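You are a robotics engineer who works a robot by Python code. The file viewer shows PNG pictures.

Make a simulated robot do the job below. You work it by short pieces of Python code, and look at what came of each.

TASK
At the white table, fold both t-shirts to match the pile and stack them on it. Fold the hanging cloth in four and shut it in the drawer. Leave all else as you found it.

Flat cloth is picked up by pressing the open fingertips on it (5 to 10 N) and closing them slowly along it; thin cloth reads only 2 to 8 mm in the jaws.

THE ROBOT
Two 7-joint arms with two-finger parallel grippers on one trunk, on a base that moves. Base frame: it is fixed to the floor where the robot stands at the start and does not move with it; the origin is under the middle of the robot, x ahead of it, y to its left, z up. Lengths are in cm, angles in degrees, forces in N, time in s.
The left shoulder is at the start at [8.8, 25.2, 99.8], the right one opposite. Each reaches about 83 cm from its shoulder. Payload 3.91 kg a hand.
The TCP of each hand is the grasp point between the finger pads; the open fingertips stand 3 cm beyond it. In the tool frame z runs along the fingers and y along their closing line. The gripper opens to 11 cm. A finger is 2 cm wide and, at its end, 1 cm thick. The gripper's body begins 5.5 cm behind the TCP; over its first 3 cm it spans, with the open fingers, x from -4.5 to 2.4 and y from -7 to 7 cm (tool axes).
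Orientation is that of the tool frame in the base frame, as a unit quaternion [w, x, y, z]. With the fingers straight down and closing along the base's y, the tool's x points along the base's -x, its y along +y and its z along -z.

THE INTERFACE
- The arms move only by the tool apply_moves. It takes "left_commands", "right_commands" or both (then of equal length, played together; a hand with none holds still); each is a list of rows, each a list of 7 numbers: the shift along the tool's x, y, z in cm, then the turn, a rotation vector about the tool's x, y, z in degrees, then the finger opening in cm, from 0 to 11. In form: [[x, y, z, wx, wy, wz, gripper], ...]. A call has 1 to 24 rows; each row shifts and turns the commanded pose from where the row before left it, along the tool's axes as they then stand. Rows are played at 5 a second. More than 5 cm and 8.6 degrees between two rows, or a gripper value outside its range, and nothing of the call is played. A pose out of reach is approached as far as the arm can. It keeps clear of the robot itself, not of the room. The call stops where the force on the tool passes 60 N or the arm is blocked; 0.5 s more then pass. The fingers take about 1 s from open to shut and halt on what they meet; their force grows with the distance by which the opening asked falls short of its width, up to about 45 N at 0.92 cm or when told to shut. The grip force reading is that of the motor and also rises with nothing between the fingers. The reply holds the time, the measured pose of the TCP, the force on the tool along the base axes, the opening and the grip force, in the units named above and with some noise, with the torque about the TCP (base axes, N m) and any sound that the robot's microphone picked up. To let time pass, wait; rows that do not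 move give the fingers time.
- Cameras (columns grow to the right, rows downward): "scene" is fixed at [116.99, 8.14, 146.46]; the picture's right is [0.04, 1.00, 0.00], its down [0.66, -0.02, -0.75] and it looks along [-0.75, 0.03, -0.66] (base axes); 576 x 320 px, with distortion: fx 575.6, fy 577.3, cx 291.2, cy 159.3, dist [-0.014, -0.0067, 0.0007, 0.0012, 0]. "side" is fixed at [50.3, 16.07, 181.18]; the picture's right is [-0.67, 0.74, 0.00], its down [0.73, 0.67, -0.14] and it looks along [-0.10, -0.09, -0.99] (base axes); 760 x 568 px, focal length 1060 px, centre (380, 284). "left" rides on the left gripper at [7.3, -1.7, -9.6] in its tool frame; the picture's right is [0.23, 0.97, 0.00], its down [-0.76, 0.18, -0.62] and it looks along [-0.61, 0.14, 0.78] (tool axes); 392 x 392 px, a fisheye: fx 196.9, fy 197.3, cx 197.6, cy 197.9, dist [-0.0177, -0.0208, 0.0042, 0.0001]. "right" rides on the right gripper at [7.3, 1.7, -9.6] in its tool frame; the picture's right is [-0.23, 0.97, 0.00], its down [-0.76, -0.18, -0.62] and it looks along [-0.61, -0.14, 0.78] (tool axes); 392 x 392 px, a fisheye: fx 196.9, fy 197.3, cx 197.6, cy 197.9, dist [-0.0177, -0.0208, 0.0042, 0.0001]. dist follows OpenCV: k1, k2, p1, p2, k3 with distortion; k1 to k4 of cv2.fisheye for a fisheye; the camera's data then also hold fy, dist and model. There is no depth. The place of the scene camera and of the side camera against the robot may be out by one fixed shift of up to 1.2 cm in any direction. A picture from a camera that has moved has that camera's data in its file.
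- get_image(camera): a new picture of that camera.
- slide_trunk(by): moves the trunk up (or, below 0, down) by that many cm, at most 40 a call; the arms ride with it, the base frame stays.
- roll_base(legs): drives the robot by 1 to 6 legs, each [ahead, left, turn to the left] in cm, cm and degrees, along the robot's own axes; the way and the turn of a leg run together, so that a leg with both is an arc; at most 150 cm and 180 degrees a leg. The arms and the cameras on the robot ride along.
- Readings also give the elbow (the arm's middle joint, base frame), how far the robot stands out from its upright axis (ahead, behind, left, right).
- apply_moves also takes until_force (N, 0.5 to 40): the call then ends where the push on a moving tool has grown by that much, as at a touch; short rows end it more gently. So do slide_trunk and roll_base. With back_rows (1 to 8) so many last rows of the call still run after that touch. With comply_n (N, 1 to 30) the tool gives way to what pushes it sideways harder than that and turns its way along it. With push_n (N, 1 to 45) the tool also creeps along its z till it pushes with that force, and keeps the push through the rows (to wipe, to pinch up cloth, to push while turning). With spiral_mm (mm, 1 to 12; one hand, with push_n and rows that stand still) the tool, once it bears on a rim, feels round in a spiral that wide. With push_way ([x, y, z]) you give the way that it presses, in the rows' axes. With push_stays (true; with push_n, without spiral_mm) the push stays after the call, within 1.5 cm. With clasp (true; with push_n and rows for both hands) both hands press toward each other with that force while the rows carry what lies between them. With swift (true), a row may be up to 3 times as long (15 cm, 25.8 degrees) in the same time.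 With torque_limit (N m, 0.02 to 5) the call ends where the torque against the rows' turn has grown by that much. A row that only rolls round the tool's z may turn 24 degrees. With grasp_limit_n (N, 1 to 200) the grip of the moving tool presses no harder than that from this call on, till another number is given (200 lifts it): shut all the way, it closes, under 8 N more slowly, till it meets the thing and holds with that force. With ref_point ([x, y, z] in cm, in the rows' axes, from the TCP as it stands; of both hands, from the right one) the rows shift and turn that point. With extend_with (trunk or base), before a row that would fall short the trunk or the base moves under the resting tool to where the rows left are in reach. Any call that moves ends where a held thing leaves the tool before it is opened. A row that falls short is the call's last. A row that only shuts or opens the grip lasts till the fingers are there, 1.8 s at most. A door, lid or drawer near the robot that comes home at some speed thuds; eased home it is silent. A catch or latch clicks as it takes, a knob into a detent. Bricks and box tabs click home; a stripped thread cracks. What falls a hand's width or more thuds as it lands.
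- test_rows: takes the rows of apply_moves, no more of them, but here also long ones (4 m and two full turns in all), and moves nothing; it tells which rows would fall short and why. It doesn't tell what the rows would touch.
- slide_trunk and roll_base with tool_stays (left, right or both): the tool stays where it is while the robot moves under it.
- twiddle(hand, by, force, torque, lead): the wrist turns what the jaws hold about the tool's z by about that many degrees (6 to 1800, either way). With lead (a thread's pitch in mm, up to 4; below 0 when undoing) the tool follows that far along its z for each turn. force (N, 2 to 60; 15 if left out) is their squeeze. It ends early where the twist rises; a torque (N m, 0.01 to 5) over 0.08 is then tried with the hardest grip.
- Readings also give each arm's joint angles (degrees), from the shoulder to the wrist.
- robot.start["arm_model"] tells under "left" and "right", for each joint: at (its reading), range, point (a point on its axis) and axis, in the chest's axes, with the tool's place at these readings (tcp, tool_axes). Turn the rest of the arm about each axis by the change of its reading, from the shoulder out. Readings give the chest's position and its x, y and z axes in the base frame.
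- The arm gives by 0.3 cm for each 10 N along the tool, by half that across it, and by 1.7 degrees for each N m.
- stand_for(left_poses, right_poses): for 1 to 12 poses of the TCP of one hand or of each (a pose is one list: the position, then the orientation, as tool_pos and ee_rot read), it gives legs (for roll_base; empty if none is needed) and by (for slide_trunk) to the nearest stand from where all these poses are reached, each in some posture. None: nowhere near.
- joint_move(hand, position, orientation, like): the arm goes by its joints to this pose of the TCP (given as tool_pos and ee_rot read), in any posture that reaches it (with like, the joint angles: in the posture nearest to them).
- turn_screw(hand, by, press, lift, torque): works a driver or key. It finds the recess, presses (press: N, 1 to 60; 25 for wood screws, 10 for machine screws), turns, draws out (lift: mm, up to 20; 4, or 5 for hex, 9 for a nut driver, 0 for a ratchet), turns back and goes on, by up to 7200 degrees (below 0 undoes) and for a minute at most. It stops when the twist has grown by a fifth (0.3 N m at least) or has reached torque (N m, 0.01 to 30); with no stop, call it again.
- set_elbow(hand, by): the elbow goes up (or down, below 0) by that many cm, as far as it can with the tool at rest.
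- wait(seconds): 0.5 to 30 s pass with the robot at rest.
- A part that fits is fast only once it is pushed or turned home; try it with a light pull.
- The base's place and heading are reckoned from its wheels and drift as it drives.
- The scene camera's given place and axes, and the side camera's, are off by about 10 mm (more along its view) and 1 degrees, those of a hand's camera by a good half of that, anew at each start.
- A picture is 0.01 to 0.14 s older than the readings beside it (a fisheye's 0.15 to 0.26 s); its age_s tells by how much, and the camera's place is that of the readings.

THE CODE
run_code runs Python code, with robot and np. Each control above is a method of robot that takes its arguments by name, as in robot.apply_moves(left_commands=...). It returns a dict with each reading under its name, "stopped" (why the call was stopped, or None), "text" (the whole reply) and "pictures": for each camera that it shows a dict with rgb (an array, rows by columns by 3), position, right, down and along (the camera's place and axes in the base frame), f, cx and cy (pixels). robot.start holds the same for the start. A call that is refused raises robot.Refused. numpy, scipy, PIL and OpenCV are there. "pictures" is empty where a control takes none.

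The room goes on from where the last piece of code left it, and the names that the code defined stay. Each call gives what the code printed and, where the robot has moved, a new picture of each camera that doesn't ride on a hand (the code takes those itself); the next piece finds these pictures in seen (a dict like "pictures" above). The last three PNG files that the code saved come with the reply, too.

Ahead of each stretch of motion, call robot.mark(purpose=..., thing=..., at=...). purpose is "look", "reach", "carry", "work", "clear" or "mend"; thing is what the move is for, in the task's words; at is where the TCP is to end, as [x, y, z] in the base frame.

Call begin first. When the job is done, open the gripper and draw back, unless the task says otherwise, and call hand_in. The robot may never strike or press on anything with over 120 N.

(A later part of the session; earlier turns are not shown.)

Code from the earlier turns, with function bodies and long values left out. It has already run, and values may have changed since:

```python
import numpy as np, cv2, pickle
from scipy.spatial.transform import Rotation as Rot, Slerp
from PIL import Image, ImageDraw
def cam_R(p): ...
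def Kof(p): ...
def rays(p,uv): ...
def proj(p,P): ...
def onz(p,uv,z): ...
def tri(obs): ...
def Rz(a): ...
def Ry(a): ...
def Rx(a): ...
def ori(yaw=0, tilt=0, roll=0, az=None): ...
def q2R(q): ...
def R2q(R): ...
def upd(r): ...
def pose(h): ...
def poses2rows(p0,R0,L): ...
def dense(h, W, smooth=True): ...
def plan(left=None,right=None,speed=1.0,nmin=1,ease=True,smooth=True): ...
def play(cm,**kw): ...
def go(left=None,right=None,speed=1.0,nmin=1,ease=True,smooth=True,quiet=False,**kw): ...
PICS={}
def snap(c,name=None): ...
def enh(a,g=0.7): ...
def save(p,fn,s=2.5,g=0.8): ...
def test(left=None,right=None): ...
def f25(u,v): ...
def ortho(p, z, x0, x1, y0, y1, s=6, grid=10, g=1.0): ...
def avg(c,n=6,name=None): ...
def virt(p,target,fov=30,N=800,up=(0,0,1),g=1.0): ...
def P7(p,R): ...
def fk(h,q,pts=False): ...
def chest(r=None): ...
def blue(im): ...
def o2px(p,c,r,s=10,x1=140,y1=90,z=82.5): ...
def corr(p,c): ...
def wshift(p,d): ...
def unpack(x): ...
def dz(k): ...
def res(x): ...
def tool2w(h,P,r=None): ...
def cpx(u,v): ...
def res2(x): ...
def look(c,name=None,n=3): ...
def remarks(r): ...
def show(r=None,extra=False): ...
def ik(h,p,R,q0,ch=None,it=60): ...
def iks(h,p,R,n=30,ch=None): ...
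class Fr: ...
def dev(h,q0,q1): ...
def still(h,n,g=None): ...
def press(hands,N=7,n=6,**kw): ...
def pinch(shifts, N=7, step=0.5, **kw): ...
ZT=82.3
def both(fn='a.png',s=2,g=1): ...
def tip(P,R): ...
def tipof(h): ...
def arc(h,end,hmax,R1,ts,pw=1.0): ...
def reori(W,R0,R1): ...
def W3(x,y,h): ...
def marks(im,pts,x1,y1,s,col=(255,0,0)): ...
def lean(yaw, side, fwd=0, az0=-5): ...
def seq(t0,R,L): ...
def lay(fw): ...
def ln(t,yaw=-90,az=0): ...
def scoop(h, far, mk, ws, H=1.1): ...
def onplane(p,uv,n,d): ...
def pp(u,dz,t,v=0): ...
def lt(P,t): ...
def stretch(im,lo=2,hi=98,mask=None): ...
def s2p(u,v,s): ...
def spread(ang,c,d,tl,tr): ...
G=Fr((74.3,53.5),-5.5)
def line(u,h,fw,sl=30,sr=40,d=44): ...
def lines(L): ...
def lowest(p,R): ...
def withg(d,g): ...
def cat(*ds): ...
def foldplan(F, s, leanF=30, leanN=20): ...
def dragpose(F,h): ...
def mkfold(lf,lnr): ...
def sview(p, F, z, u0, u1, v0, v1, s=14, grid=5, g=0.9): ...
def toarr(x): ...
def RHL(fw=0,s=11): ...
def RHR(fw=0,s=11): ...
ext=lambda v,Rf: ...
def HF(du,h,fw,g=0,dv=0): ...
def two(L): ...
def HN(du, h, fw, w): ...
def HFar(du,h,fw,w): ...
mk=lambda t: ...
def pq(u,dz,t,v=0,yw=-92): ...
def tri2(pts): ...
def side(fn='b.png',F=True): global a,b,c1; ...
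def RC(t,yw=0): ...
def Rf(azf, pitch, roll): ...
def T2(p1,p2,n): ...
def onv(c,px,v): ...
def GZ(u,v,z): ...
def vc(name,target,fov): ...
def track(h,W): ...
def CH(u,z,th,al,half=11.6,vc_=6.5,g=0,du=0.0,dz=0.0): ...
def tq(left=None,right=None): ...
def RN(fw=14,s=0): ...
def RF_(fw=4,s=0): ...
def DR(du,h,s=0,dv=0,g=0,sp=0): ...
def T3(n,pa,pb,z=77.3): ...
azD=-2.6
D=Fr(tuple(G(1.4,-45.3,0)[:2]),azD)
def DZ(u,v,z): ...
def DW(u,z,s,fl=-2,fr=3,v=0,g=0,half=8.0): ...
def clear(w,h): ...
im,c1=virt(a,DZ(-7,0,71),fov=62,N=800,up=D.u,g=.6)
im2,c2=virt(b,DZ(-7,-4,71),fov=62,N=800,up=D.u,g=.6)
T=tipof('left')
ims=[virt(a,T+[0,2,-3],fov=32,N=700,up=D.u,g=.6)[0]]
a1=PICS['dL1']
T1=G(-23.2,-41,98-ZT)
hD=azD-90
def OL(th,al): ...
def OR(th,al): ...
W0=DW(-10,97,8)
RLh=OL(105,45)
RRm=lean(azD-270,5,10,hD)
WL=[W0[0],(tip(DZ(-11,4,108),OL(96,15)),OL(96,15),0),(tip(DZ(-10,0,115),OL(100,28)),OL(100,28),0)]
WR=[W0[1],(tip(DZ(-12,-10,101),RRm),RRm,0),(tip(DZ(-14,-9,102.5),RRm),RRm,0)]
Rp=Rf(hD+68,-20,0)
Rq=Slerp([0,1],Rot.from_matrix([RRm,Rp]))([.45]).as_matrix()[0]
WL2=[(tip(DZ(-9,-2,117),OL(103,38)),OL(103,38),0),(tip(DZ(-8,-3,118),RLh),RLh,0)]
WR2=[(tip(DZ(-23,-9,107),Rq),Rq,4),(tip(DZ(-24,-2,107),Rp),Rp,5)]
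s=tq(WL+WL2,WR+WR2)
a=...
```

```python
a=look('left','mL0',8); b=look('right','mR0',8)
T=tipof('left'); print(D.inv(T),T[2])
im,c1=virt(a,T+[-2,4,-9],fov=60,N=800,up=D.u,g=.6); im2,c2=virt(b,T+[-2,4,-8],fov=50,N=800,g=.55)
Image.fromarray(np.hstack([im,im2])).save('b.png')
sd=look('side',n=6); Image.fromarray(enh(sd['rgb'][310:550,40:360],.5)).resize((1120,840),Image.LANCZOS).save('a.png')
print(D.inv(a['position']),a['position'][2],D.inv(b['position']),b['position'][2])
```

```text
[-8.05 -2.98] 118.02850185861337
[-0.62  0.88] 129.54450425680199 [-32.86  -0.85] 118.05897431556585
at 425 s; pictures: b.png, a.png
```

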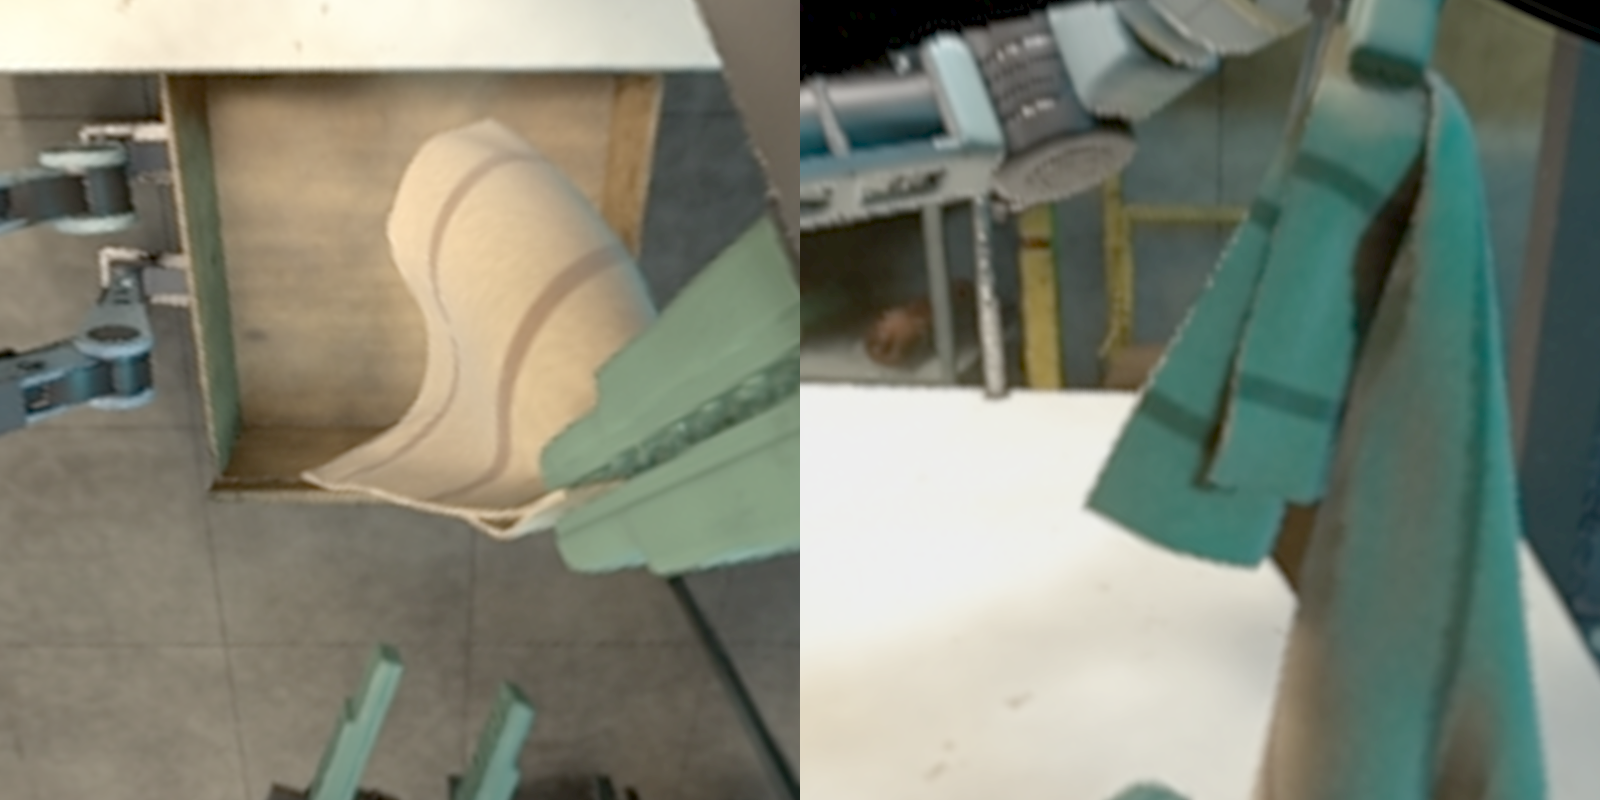

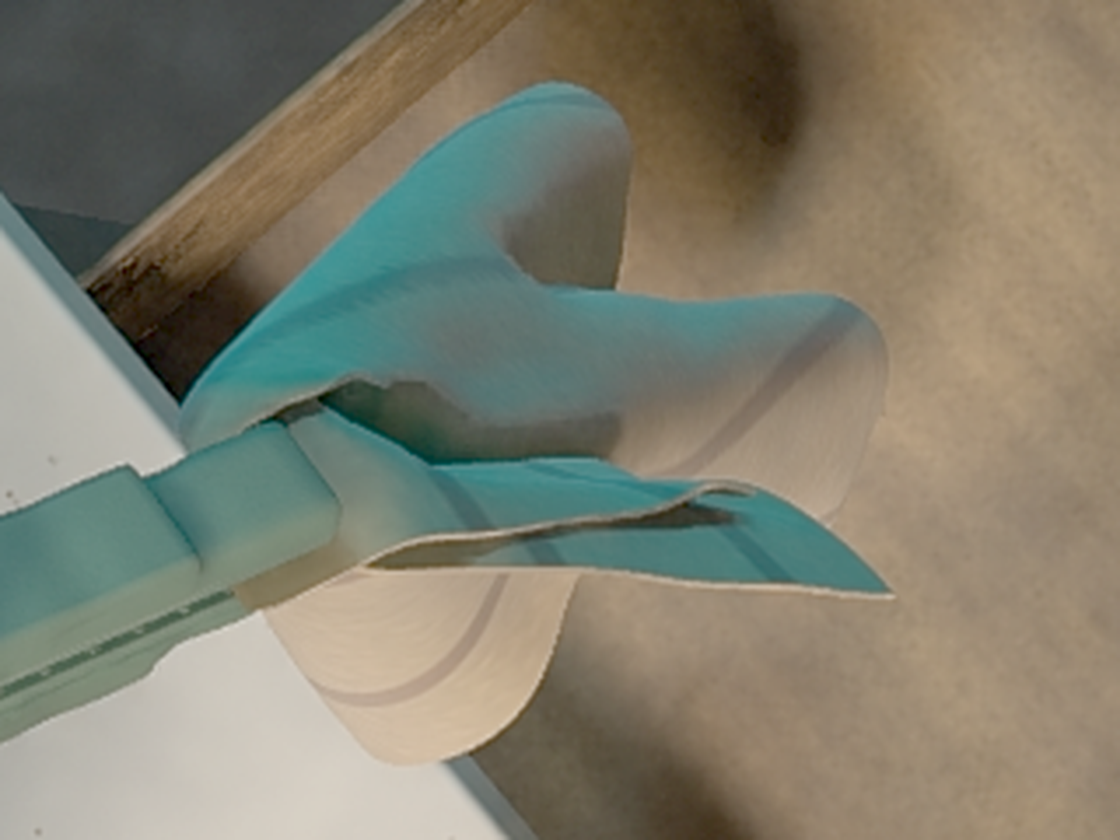

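```python
def T4(n,p1,p2):
    Y,e=tri([(c1,np.array(p1,float)),(c2,np.array(p2,float))]); print(n,np.round(D.inv(Y),1),round(Y[2],1),e); return Y
C2=T4('corner L2',(303,476),(288,507)); S2=T4('stripe at A edge',(350,483),(343,397)); E2=T4('side edge',(415,400),(460,567))
T4('stripe2',(440,497),(452,205))
pL,RL=pose('left'); TL_=tipof('left')
for dy in (45,55,65,75):
    M=Rz(dy); Tn=DZ(-8,-8,119); Rn=M@RL
    Cn=Tn+M@(C2-TL_); En=Tn+M@(E2-TL_); d=En-Cn; azs=np.degrees(np.arctan2(d[1],d[0]))
    Rr=Rf(azs,-8,0); P=Cn+2.2*Rr[:,2]+.8*Rr[:,0]
    print(dy,np.round(D.inv(Cn),1),round(azs-hD),tq([(tip(Tn,Rn),Rn,0),(tip(Tn,Rn),Rn,0)],[(tip(P-6*Rr[:,2],Rr),Rr,4),(tip(P,Rr),Rr,4)]))
```

```text
corner L2 [-13.5   4. ] 108.3 [0.43, 0.43]
stripe at A edge [-12.3   2.4] 110.8 [0.14, 0.14]
side edge [-11.8  -0.3] 105.7 [0.62, 0.62]
stripe2 [-9.8 -0.2] 115.4 [0.18, 0.18]
45 [-16.7  -6.9] 67 every row is in reach
55 [-16.8  -8.5] 77 every row is in reach
65 [-16.6 -10. ] 87 every row is in reach
75 [-16.1 -11.4] 97 every row is in reach
at 425 s; pictures: scene, side
```

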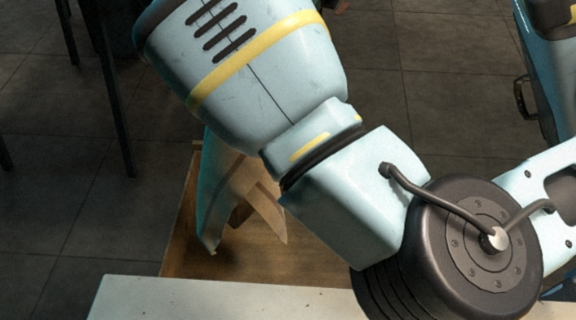

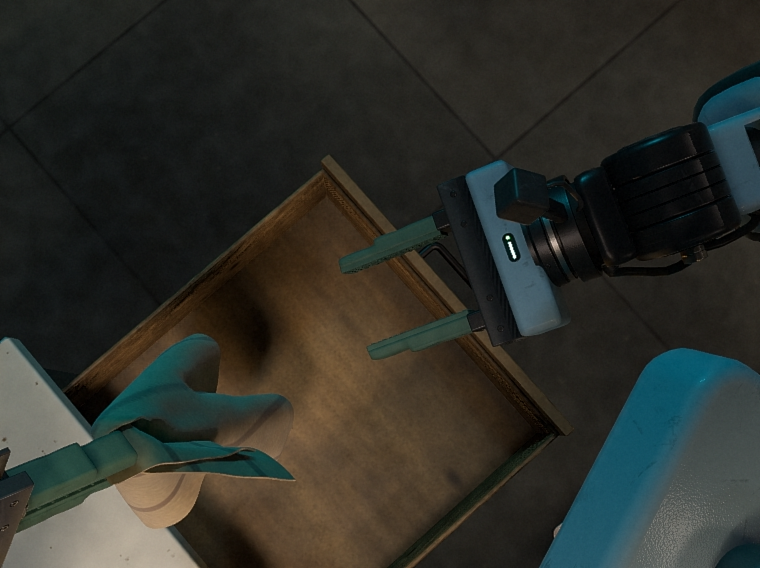

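```python
M=Rz(38); Tn=DZ(-7.5,-6,118); Rn=M@RL; Cn=Tn+M@(C2-TL_); print(D.inv(Cn))
Rr=Rf(hD+66,-22,0)
WR=[(tip(Cn-5*Rr[:,2]+.9*Rr[:,0],Rr),Rr,3.6)]
s=tq([(tip(Tn,Rn),Rn,0)],WR); print(s)
if 'every row' in s:
    go([(tip(Tn,Rn),Rn,0)],WR,speed=.5,quiet=True); upd(robot.wait(seconds=2)); show(extra=True)
    a=look('left','mL1',6); b=look('right','mR1',6)
    im,c1=virt(a,Cn,fov=45,N=800,up=D.u,g=.6); im2,c2=virt(b,Cn,fov=55,N=800,g=.55)
    Image.fromarray(np.hstack([im,im2])).save('b.png')
```

```text
[-16.05  -3.87]
every row is in reach
t 429.9 stopped: None
  left [ 65.6    3.32 120.08] z [-0.68 -0.26 -0.69] y [ 0.47  0.56 -0.68] F [-1.1, -0.3, -0.3] w 0.28 gf 15.0
     J [124.4, 56.7, -66.2, 105.3, 112.3, -71.8, 100.1] elb [99.7, 24.98, 118.1]
  right [ 48.83   8.29 112.06] z [ 0.83 -0.41 -0.37] y [-0.44 -0.9   0.  ] F [0.2, -0.7, 2.2] w 3.53 gf 0.0
     J [100.7, 34.8, -62.4, 121.0, -110.2, 46.3, 18.1] elb [5.8, 25.01, 107.6]
  base [50.44, 55.69, -94.9] chest [50.22, 51.31, 114.94] trunk [-40.5, 11.0] out [54.0, 29.0, 59.0, 50.0]
  >> ['stops so far: 1']
at 430 s; pictures: scene, side, b.png
```

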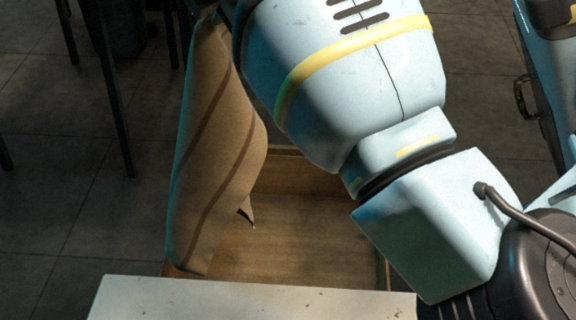

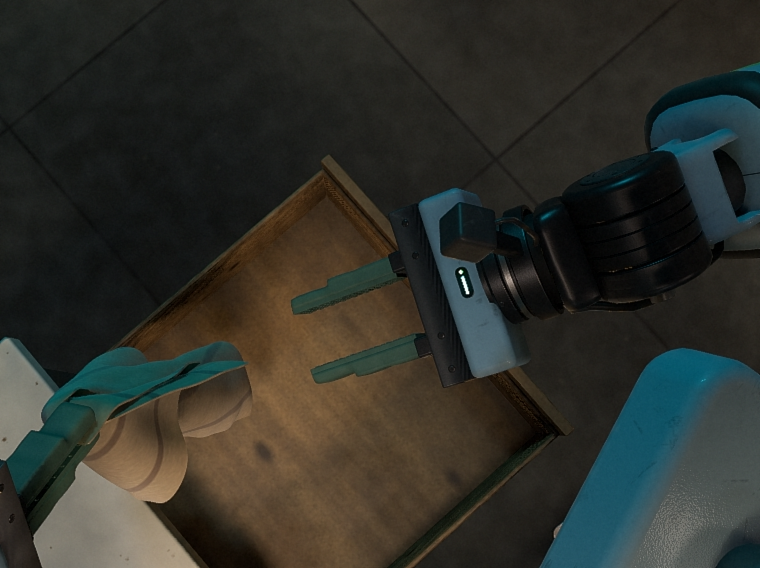

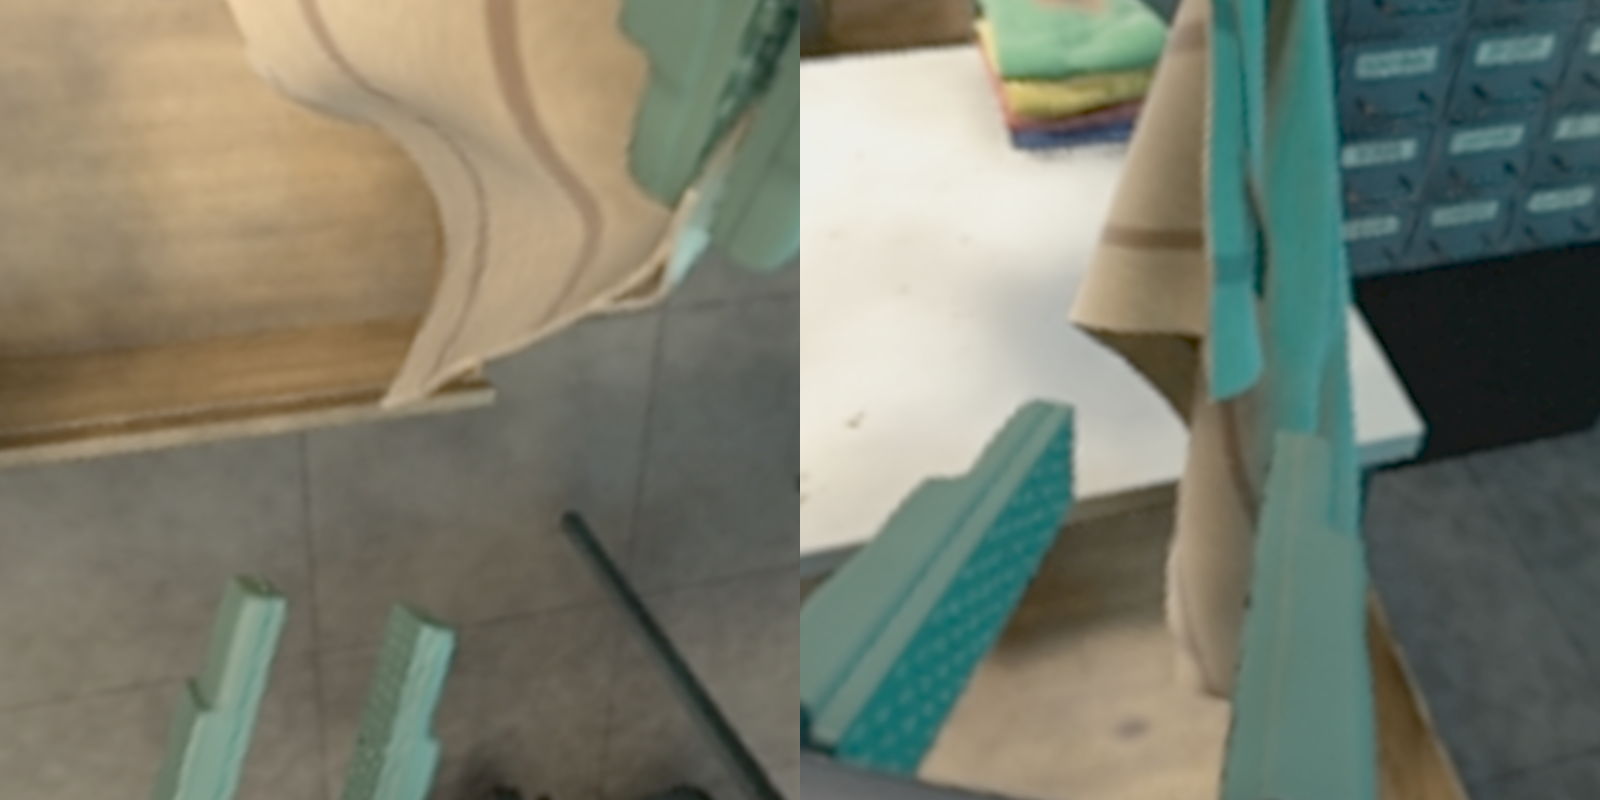

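```python
C2=T4('corner',(383,407),(412,402)); p,R=pose('right'); print('tool',np.round(R.T@(C2-p),1))
P=C2+2.3*Rr[:,2]+.8*Rr[:,0]
go(None,[(tip(P,Rr),Rr,3.0)],speed=.4,quiet=True)
r=play({'right_commands':[[0,0,0,0,0,0,g] for g in(1.6,0,0,0)]}); show(r)
a=look('left',n=3); b=look('right',n=3)
im,c1=virt(a,Cn,fov=45,N=800,up=D.u,g=.6); im2,c2=virt(b,Cn,fov=55,N=800,g=.55)
Image.fromarray(np.hstack([im,im2])).save('b.png')
```

```text
corner [-16.2  -3.8] 108.2 [0.35, 0.35]
tool [-1.   0.   7.8]
t 432.9 stopped: None
  left [ 65.6    3.32 120.08] z [-0.68 -0.26 -0.69] y [ 0.47  0.56 -0.68] F [-1.0, -0.1, -0.2] w 0.28 gf 15.5
  right [ 54.65   5.41 109.2 ] z [ 0.83 -0.42 -0.37] y [-0.45 -0.89 -0.  ] F [0.0, -0.8, 2.3] w 0.19 gf 45.3
  >> ["right joints allow a turn about the tool's z of: [190.0, -270.0]", 'stops so far: 1']
at 433 s; pictures: scene, side, b.png
```

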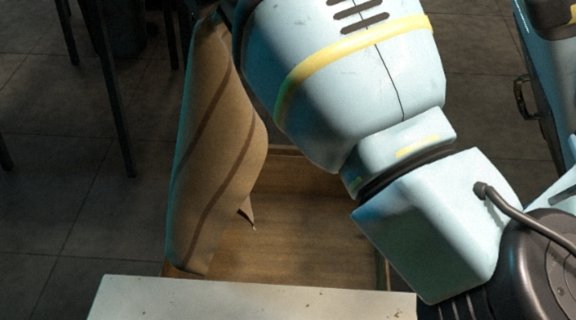

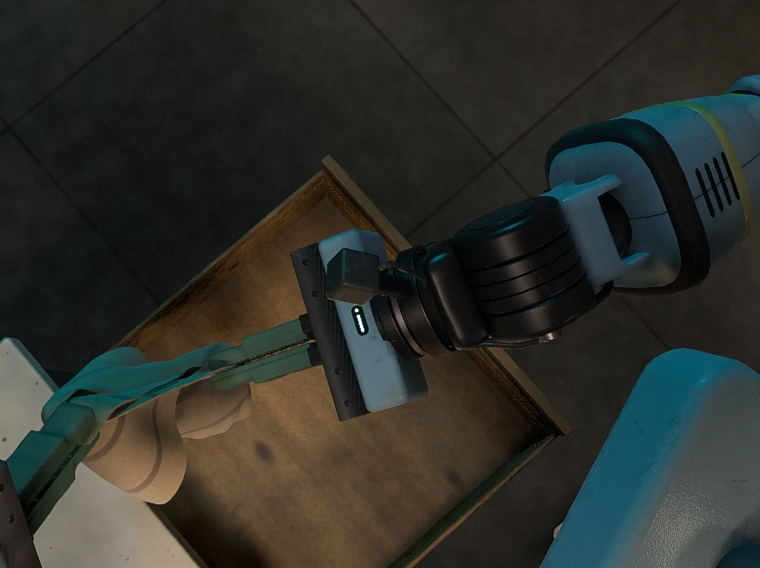

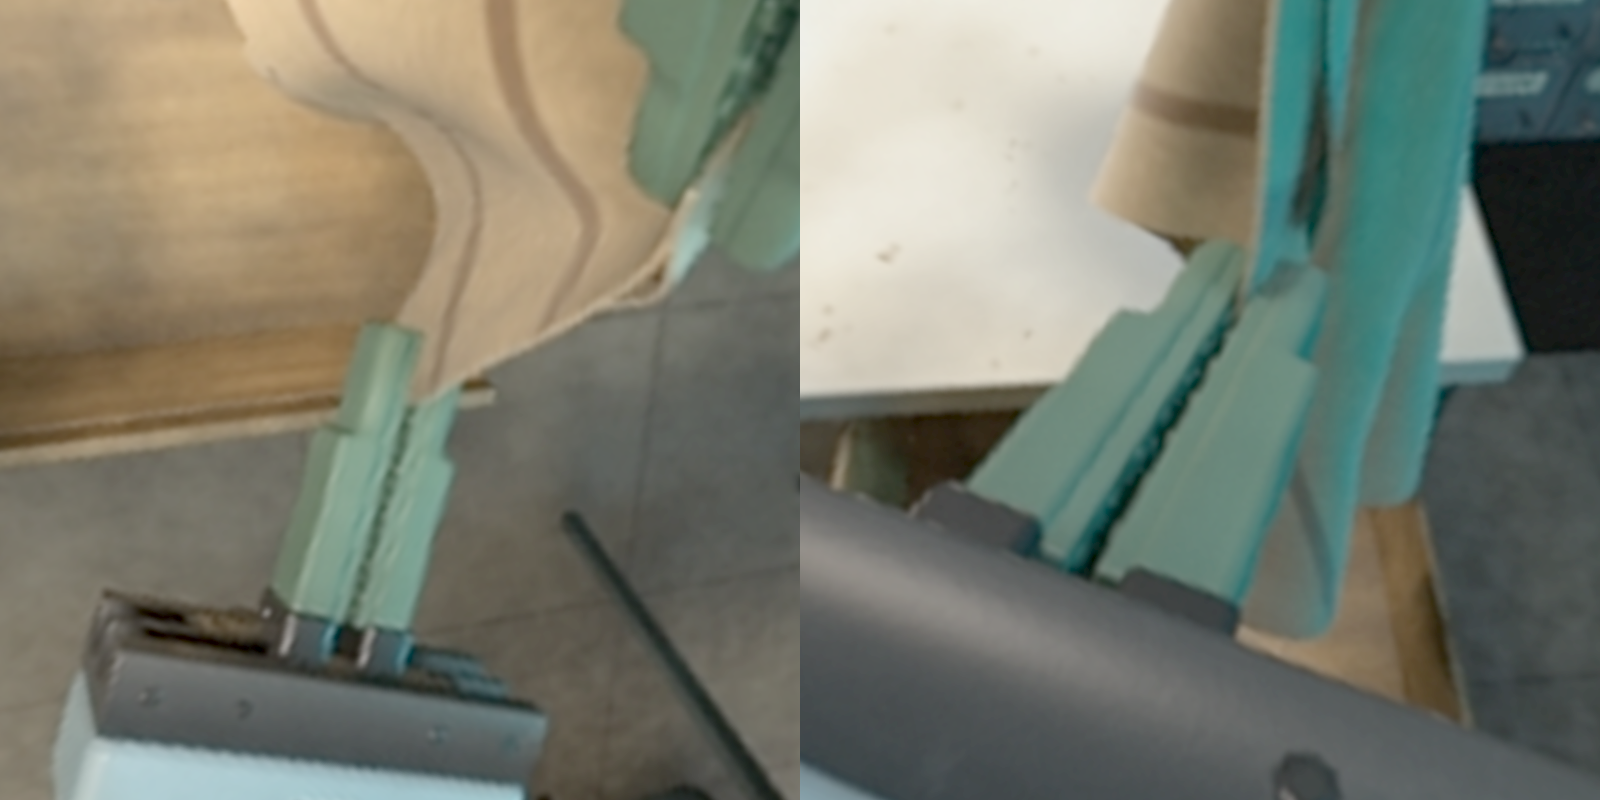

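```python
R1_=Rf(hD+70,-35,0); R2_=Rf(hD+80,-62,0); R3_=Rf(hD+90,-85,0)
WL=[(tip(DZ(-7.5,-6,123),Rn),Rn,0)]; WR=[(tip(DZ(-18.5,-4,120),R1_),R1_,0)]
Lp=Rf(hD-62,-12,180); sl=Slerp([0,1],Rot.from_matrix([Rn,Lp])); Lm=sl([.15,.55]).as_matrix()
WL2=[(tip(DZ(-2,-4,125),Lm[0]),Lm[0],3),(tip(DZ(2,-2,116),Lm[1]),Lm[1],4),(tip(DZ(0,0,104),Lp),Lp,4.5)]
WR2=[(tip(DZ(-20,-4,124),R2_),R2_,0),(tip(DZ(-21.5,-4,127),R3_),R3_,0),(tip(DZ(-22,-4,128),R3_),R3_,0)]
s=tq(WL+WL2,WR+WR2); print(s)
if 'every row' in s:
    go(WL,WR,speed=.6,quiet=True)
    play({'left_commands':[[0,0,-.5,0,0,0,1.5],[0,0,-1,0,0,0,3],[0,0,-1.5,0,0,0,3]]})
    go(WL2,WR2,speed=.8,quiet=True); upd(robot.wait(seconds=2.5)); show(extra=True)
    a,b=both(g=.7)
```

```text
every row is in reach
t 443.0 stopped: None
  left [ 73.94   9.49 104.67] z [-0.88 -0.42 -0.21] y [ 0.43 -0.9  -0.  ] F [-1.1, -0.4, 1.0] w 4.5 gf 0.0
     J [95.9, 91.3, -80.5, 126.6, 164.1, -23.8, -84.7] elb [108.18, 42.39, 113.8]
  right [ 49.02   5.28 130.95] z [ 0.09 -0.01 -1.  ] y [-0.04 -1.    0.  ] F [-0.1, -0.4, -0.3] w 0.19 gf 44.7
     J [153.0, -7.0, -82.9, 37.2, -63.8, 115.0, -38.2] elb [29.69, 25.21, 133.91]
  base [50.44, 55.69, -94.9] chest [50.23, 51.32, 115.01] trunk [-40.4, 11.0] out [56.0, 29.0, 65.0, 31.0]
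  >> ['stops so far: 1']
at 444 s; pictures: scene, side, a.png
```

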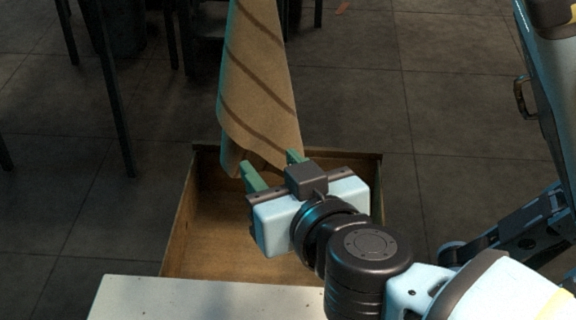

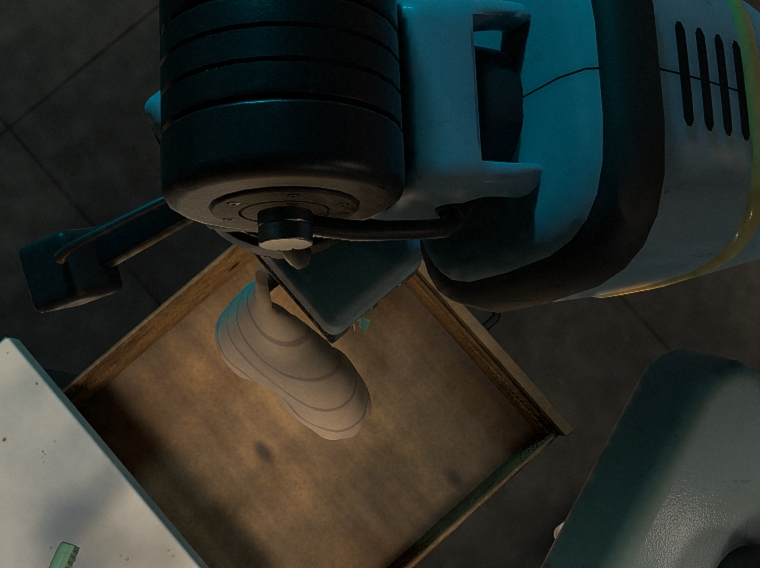

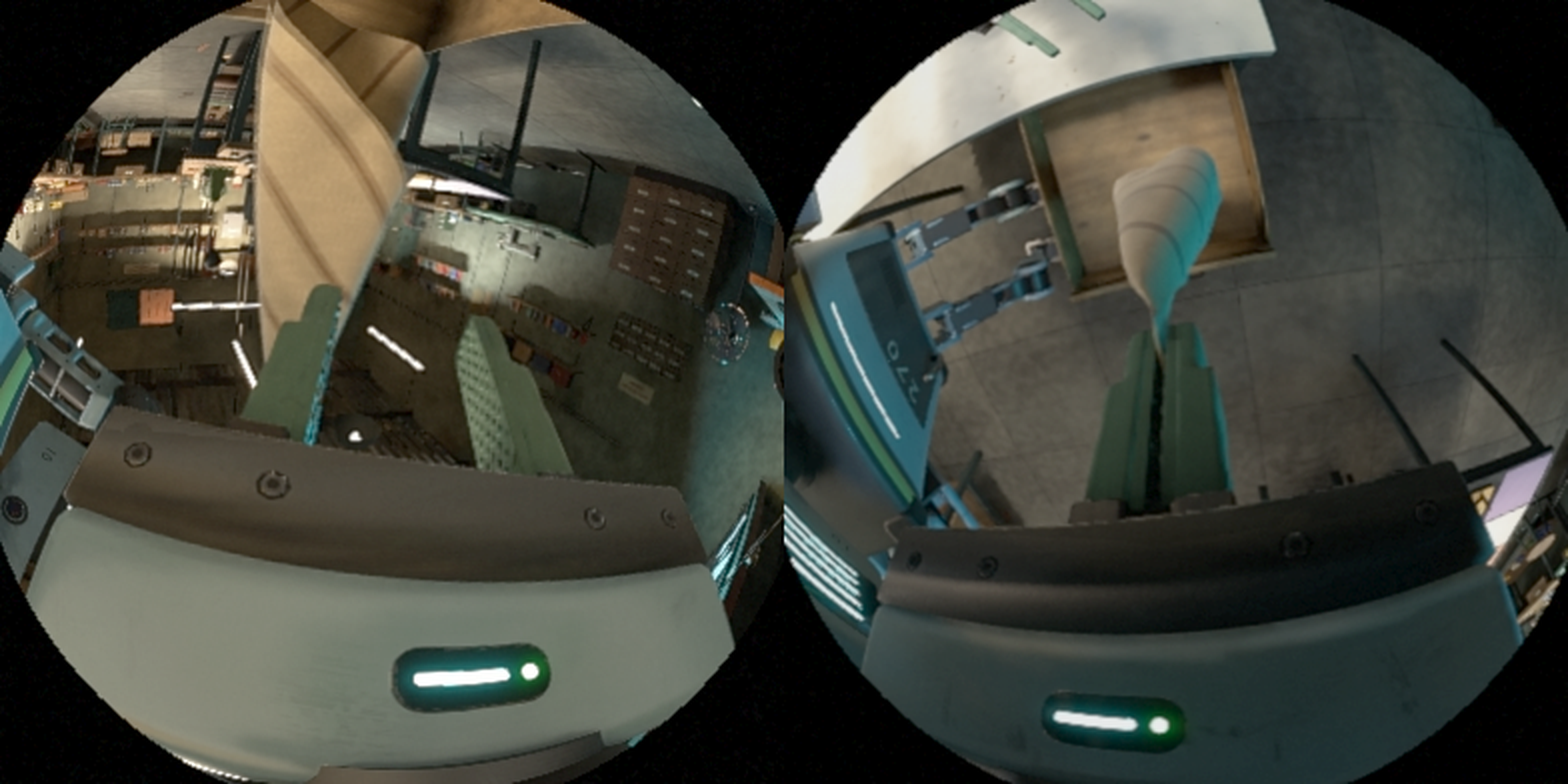

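```python
a=look('left','mL2',6); b=look('right','mR2',6); sd=look('side','mS2',8); sc=look('scene','mC2',8)
i1=np.array(Image.fromarray(enh(sd['rgb'][240:460,190:410],.45)).resize((800,800),Image.LANCZOS))
i2=np.array(Image.fromarray(enh(sc['rgb'][0:220,160:380],.5)).resize((800,800),Image.LANCZOS))
Image.fromarray(np.hstack([i1,i2])).save('a.png')
im,c1=virt(a,DZ(-21,-5,104),fov=70,N=800,g=.6); im2,c2=virt(b,DZ(-21,-4,104),fov=40,N=800,up=D.u,g=.55)
Image.fromarray(np.hstack([im,im2])).save('b.png')
```

```text
at 446 s; pictures: a.png, b.png
```

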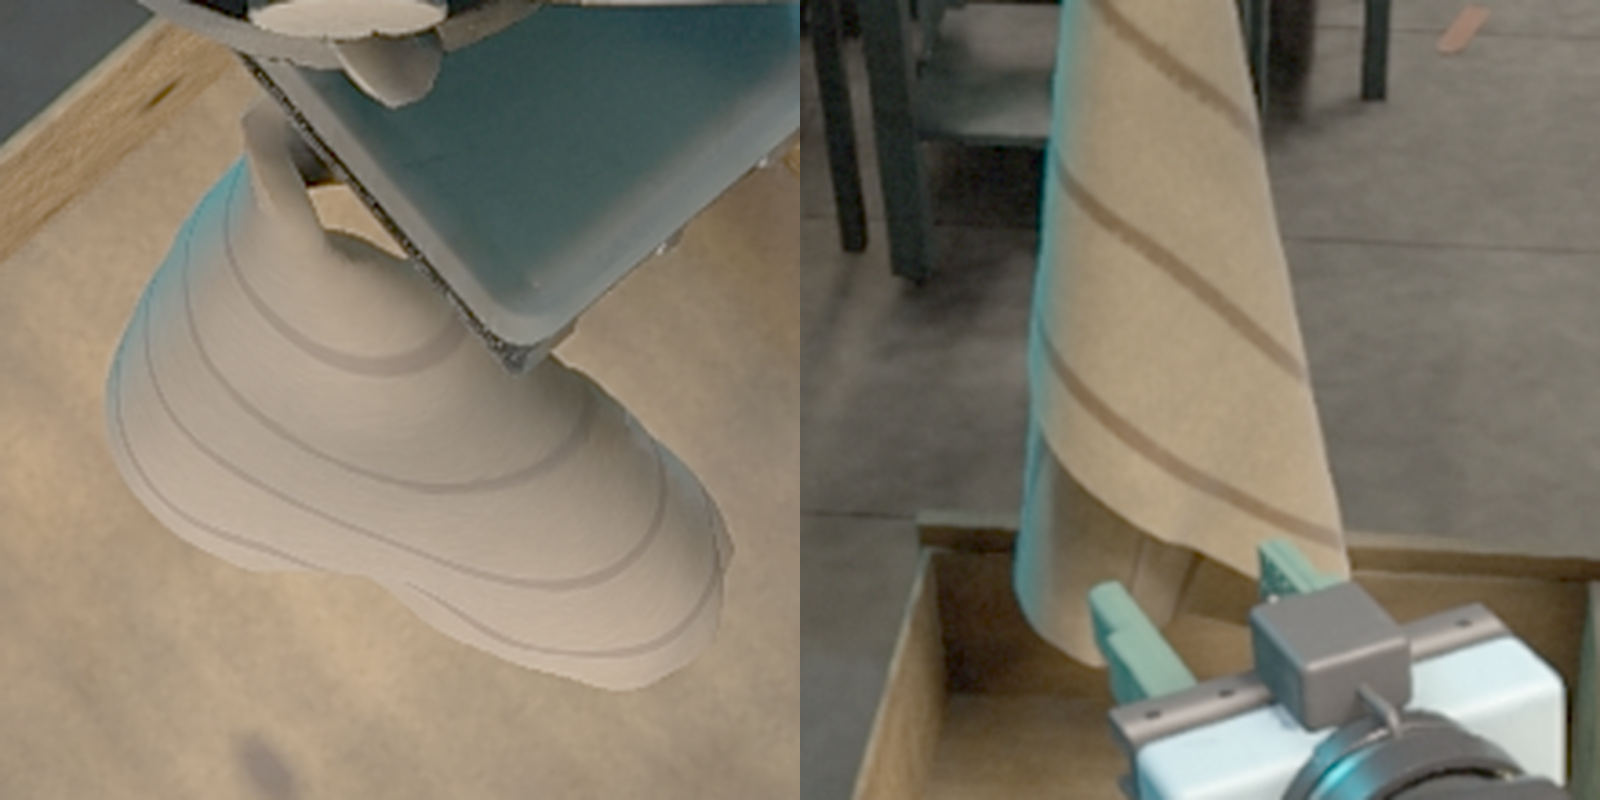

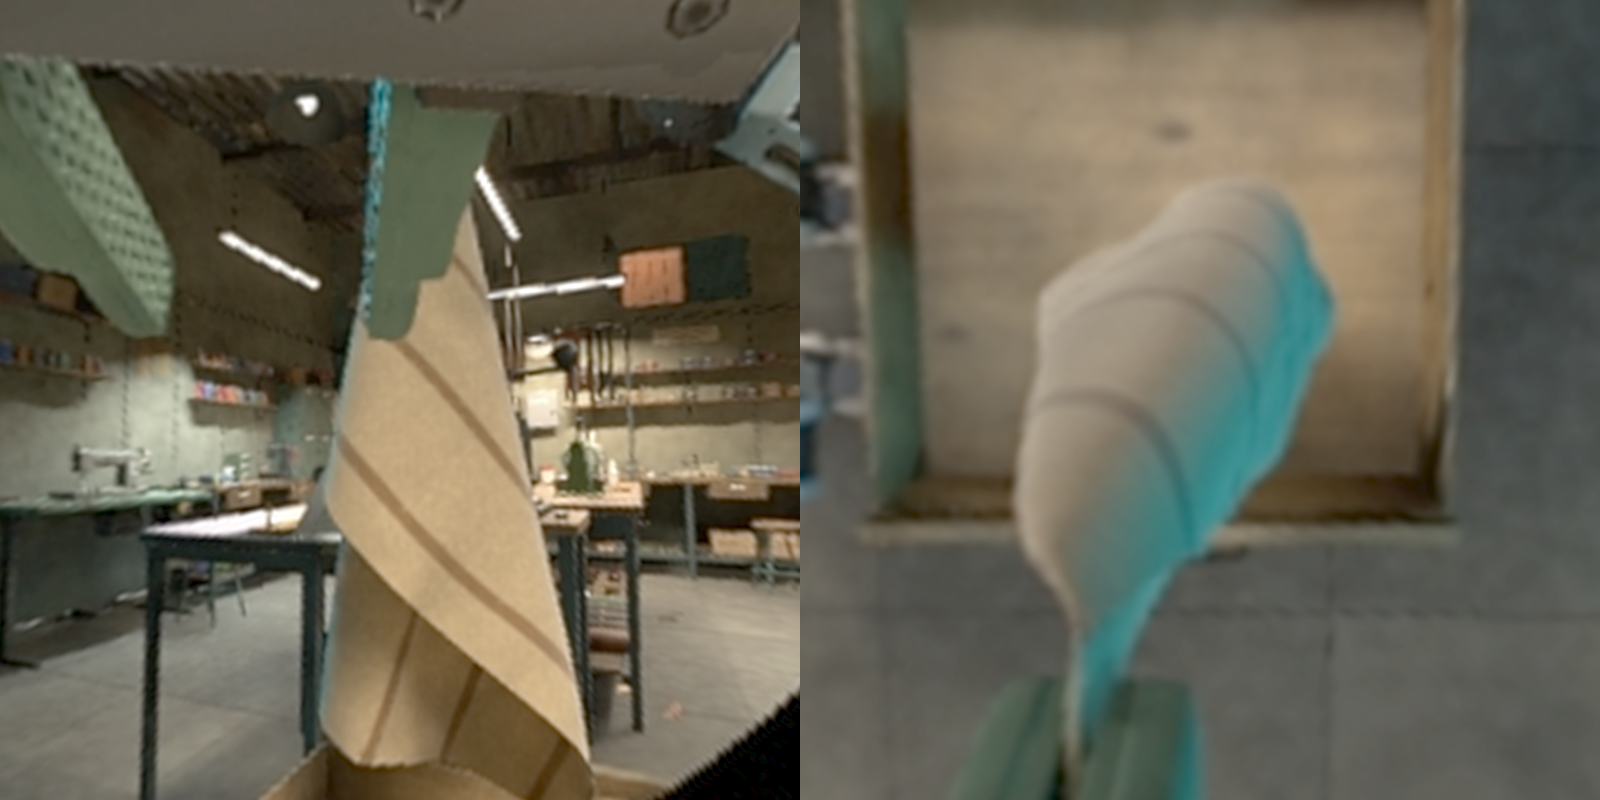

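```python
Rt=Rf(hD,-22,180); pr_,Rc_=pose('right'); Rm=Slerp([0,1],Rot.from_matrix([Rc_,Rt]))([.5]).as_matrix()[0]
WR=[(tip(DZ(-22.5,-7,128.5),Rm),Rm,0),(tip(DZ(-23,-10,129),Rt),Rt,0)]
Lp=Rf(hD-55,-18,180)
WL=[(tip(DZ(-3,1,104),Lp),Lp,4.5),(tip(DZ(-7,1,104),Lp),Lp,4.5)]
s=tq(WL,WR); print(s)
if 'every row' in s:
    go(WL,WR,speed=.7,quiet=True); upd(robot.wait(seconds=2.5)); show(extra=True)
    a=look('left','mL3',4); b=look('right','mR3',4); sd=look('side',n=4); sc=look('scene',n=4)
    im,c1=virt(a,DZ(-21,-7,104),fov=70,N=800,g=.6); im2,c2=virt(b,DZ(-22,-7,108),fov=60,N=800,up=D.u,g=.55)
    Image.fromarray(np.hstack([im,im2])).save('b.png')
```

```text
right hand would fall short: row 1, 2 (row 1: the arm would meet the robot's body; short by 0.5 cm and 18.0 degrees; the last pose is in reach with th
at 446 s; pictures: scene, side
```

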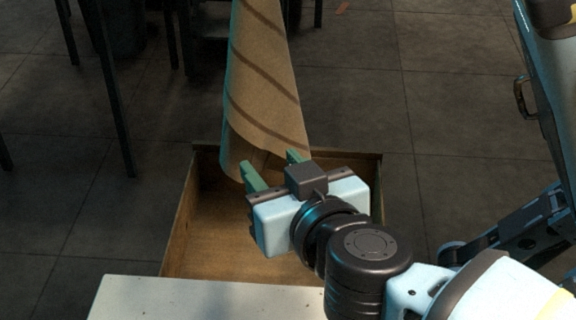

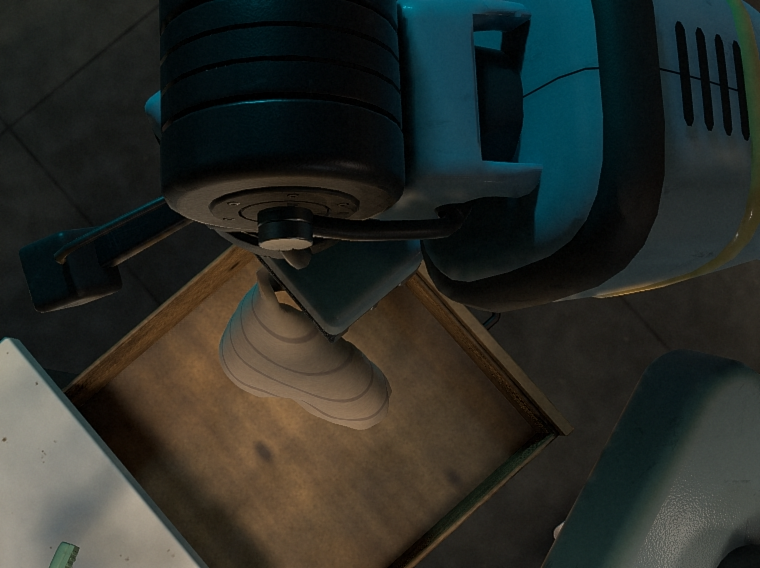

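```python
for u,v,z in[(-26,-10,128),(-29,-12,129),(-25,-14,127),(-30,-6,129)]:
    for yw,tl in[(0,68),(-15,65),(-25,60)]:
        Rt=ori(hD+yw,tl,az=hD+yw)
        for nm,Rm in(('tilt first',ori(hD-80,40,az=hD+10)),('slerp',Slerp([0,1],Rot.from_matrix([Rc_,Rt]))([.5]).as_matrix()[0])):
            WR=[(tip(DZ((u-22)/2-1,(v-4)/2,z),Rm),Rm,0),(tip(DZ(u,v,z),Rt),Rt,0)]
            print(u,v,z,yw,tl,nm,tq(None,WR)[:90])
```

```text
-26 -10 128 0 68 tilt first right hand would fall short: row 2 (row 2: the arm would meet the robot's body; short by 2
-26 -10 128 0 68 slerp right hand would fall short: row 1, 2 (row 1: the arm would meet the robot's body; short b
-26 -10 128 -15 65 tilt first right hand would fall short: row 2 (row 2: the arm would meet the robot's body; short by 2
-26 -10 128 -15 65 slerp right hand would fall short: row 1, 2 (row 1: the arm would meet the robot's body; short b
-26 -10 128 -25 60 tilt first right hand would fall short: row 2 (row 2: the arm would meet the robot's body; short by 2
-26 -10 128 -25 60 slerp right hand would fall short: row 1, 2 (row 1: the arm would meet the robot's body; short b
-29 -12 129 0 68 tilt first right hand would fall short: row 2 (row 2: the arm would meet the robot's body; short by 2
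-29 -12 129 0 68 slerp right hand would fall short: row 1, 2 (row 1: the arm would meet the robot's body; short b
-29 -12 129 -15 65 tilt first right hand would fall short: row 2 (row 2: the arm would meet the robot's body; short by 2
-29 -12 129 -15 65 slerp right hand would fall short: row 1, 2 (row 1: the arm would meet the robot's body; short b
-29 -12 129 -25 60 tilt first right hand would fall short: row 2 (row 2: the arm would meet the robot's body; short by 3
-29 -12 129 -25 60 slerp right hand would fall short: row 2 (row 2: the arm would meet the robot's body; short by 3
-25 -14 127 0 68 tilt first right hand would fall short: row 2 (row 2: the arm would meet the robot's body; short by 4
-25 -14 127 0 68 slerp right hand would fall short: row 1, 2 (row 1: the arm would meet the robot's body; short b
-25 -14 127 -15 65 tilt first right hand would fall short: row 2 (row 2: the arm would meet the robot's body; short by 4
-25 -14 127 -15 65 slerp right hand would fall short: row 1, 2 (row 1: the arm would meet the robot's body; short b
-25 -14 127 -25 60 tilt first right hand would fall short: row 2 (row 2: the arm would meet the robot's body; short by 4
-25 -14 127 -25 60 slerp right hand would fall short: row 1, 2 (row 1: the arm would meet the robot's body; short b
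-30 -6 129 0 68 tilt first right hand would fall short: row 2 (row 2: the arm would meet the robot's body; short by 2
-30 -6 129 0 68 slerp right hand would fall short: row 1, 2 (row 1: the arm would meet the robot's body; short b
-30 -6 129 -15 65 tilt first right hand would fall short: row 2 (row 2: the arm would meet the robot's body; short by 2
-30 -6 129 -15 65 slerp right hand would fall short: row 1, 2 (row 1: the arm would meet the robot's body; short b
-30 -6 129 -25 60 tilt first right hand would fall short: row 2 (row 2: the arm would meet the robot's body; short by 1
-30 -6 129 -25 60 slerp right hand would fall short: row 1, 2 (row 1: the arm would meet the robot's body; short b
at 446 s; pictures: scene, side
```

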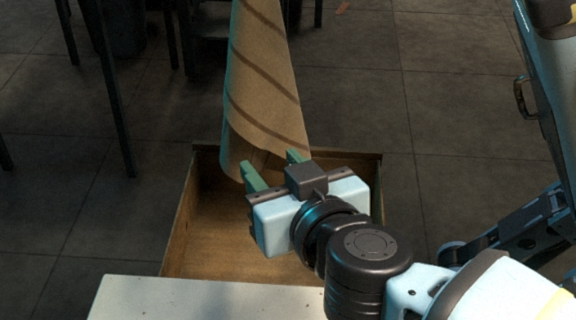

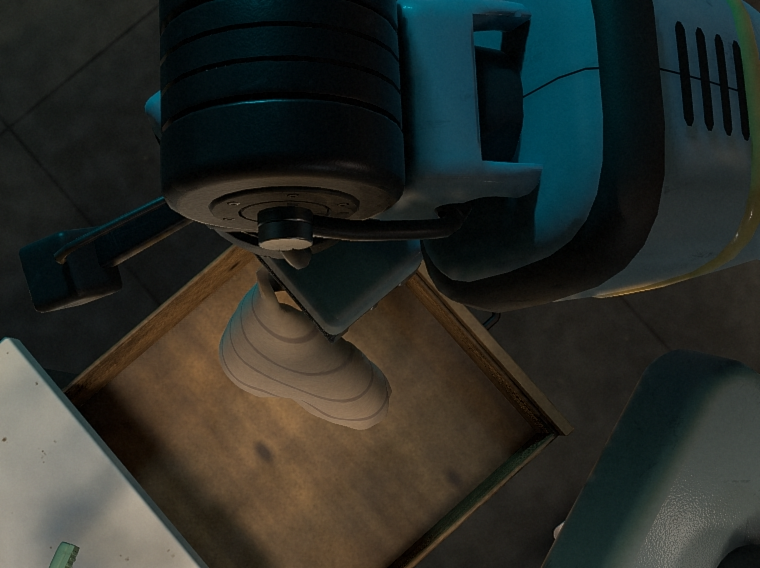

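```python
def tq2(left=None,right=None):
    kw={}
    for h,W in (('left',left),('right',right)):
        if W:
            P,Rs,G_,seg=dense(h,W); kw[h+'_commands']=poses2rows(P[0],Rs[0],list(zip(P[1:],Rs[1:],G_[1:])))
    return robot.test_rows(**kw)['text'].split('\nat ')[0][:260]
for u,v,z in[(-23,-9,128),(-28,-10,128)]:
  for azr,pt,rl in[(15,-10,-170),(20,0,-170),(25,-10,-160),(10,5,-180),(30,-15,-150)]:
    Rm=Rf(hD+20,-45,-85); Rm2=Rf(hD+azr,pt-8,-115); Rt=Rf(hD+azr,pt,rl)
    WR=[(tip(DZ((u-22)/2-1,(v-4)/2,z),Rm),Rm,0),(tip(DZ(u,v,z),Rm2),Rm2,0),(tip(DZ(u,v,z),Rt),Rt,0)]
    print(u,v,z,azr,pt,rl,tq2(None,WR))
track('right',WR)
```

```text
-23 -9 128 15 -10 -170 right hand would fall short: row 2, 3 (row 2: the arm would meet the robot's body; short by 2.2 cm and 41.0 degrees; another posture of the arm reaches the last pose; with extend_with the robot looks for a place from which the rows are in reach)
-23 -9 128 20 0 -170 right hand would fall short: row 2, 3 (row 2: the arm would meet the robot's body; short by 2.5 cm and 49.0 degrees; another posture of the arm reaches the last pose; with extend_with the robot looks for a place from which the rows are in reach)
-23 -9 128 25 -10 -160 right hand would fall short: row 2, 3 (row 2: the arm would meet the robot's body; short by 2.3 cm and 45.0 degrees; another posture of the arm reaches the last pose; with extend_with the robot looks for a place from which the rows are in reach)
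-23 -9 128 10 5 -180 right hand would fall short: row 2, 3 (row 2: the arm would meet the robot's body; short by 2.6 cm and 51.0 degrees; another posture of the arm reaches the last pose; with extend_with the robot looks for a place from which the rows are in reach)
-23 -9 128 30 -15 -150 right hand would fall short: row 2, 3 (row 2: the arm would meet the robot's body; short by 2.3 cm and 44.0 degrees; another posture of the arm reaches the last pose; with extend_with the robot looks for a place from which the rows are in reach)
-28 -10 128 15 -10 -170 right hand would fall short: row 2, 3 (row 2: the arm would meet the robot's body; short by 3.0 cm and 36.0 degrees; another posture of the arm reaches the last pose; with extend_with the robot looks for a place from which the rows are in reach)
-28 -10 128 20 0 -170 right hand would fall short: row 2, 3 (row 2: the arm would meet the robot's body; short by 3.4 cm and 44.0 degrees; another posture of the arm reaches the last pose; with extend_with the robot looks for a place from which the rows are in reach)
-28 -10 128 25 -10 -160 right hand would fall short: row 2, 3 (row 2: the arm would meet the robot's body; short by 3.3 cm and 38.0 degrees; another posture of the arm reaches the last pose; with extend_with the robot looks for a place from which the rows are in reach)
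-28 -10 128 10 5 -180 right hand would fall short: row 2, 3 (row 2: the arm would meet the robot's body; short by 3.2 cm and 47.0 degrees; another posture of the arm reaches the last pose; with extend_with the robot looks for a place from which the rows are in reach)
-28 -10 128 30 -15 -150 every row is in reach
   [154, 22, -84, 95, -90, 79, -30] 0.0 [13, 27, 134]
   [147, 36, -86, 110, -111, 56, -58] 0.0 [6, 29, 129]
   [149, 38, -92, 115, -124, 50, -81] 0.002 [5, 30, 129]
at 446 s; pictures: scene, side
```

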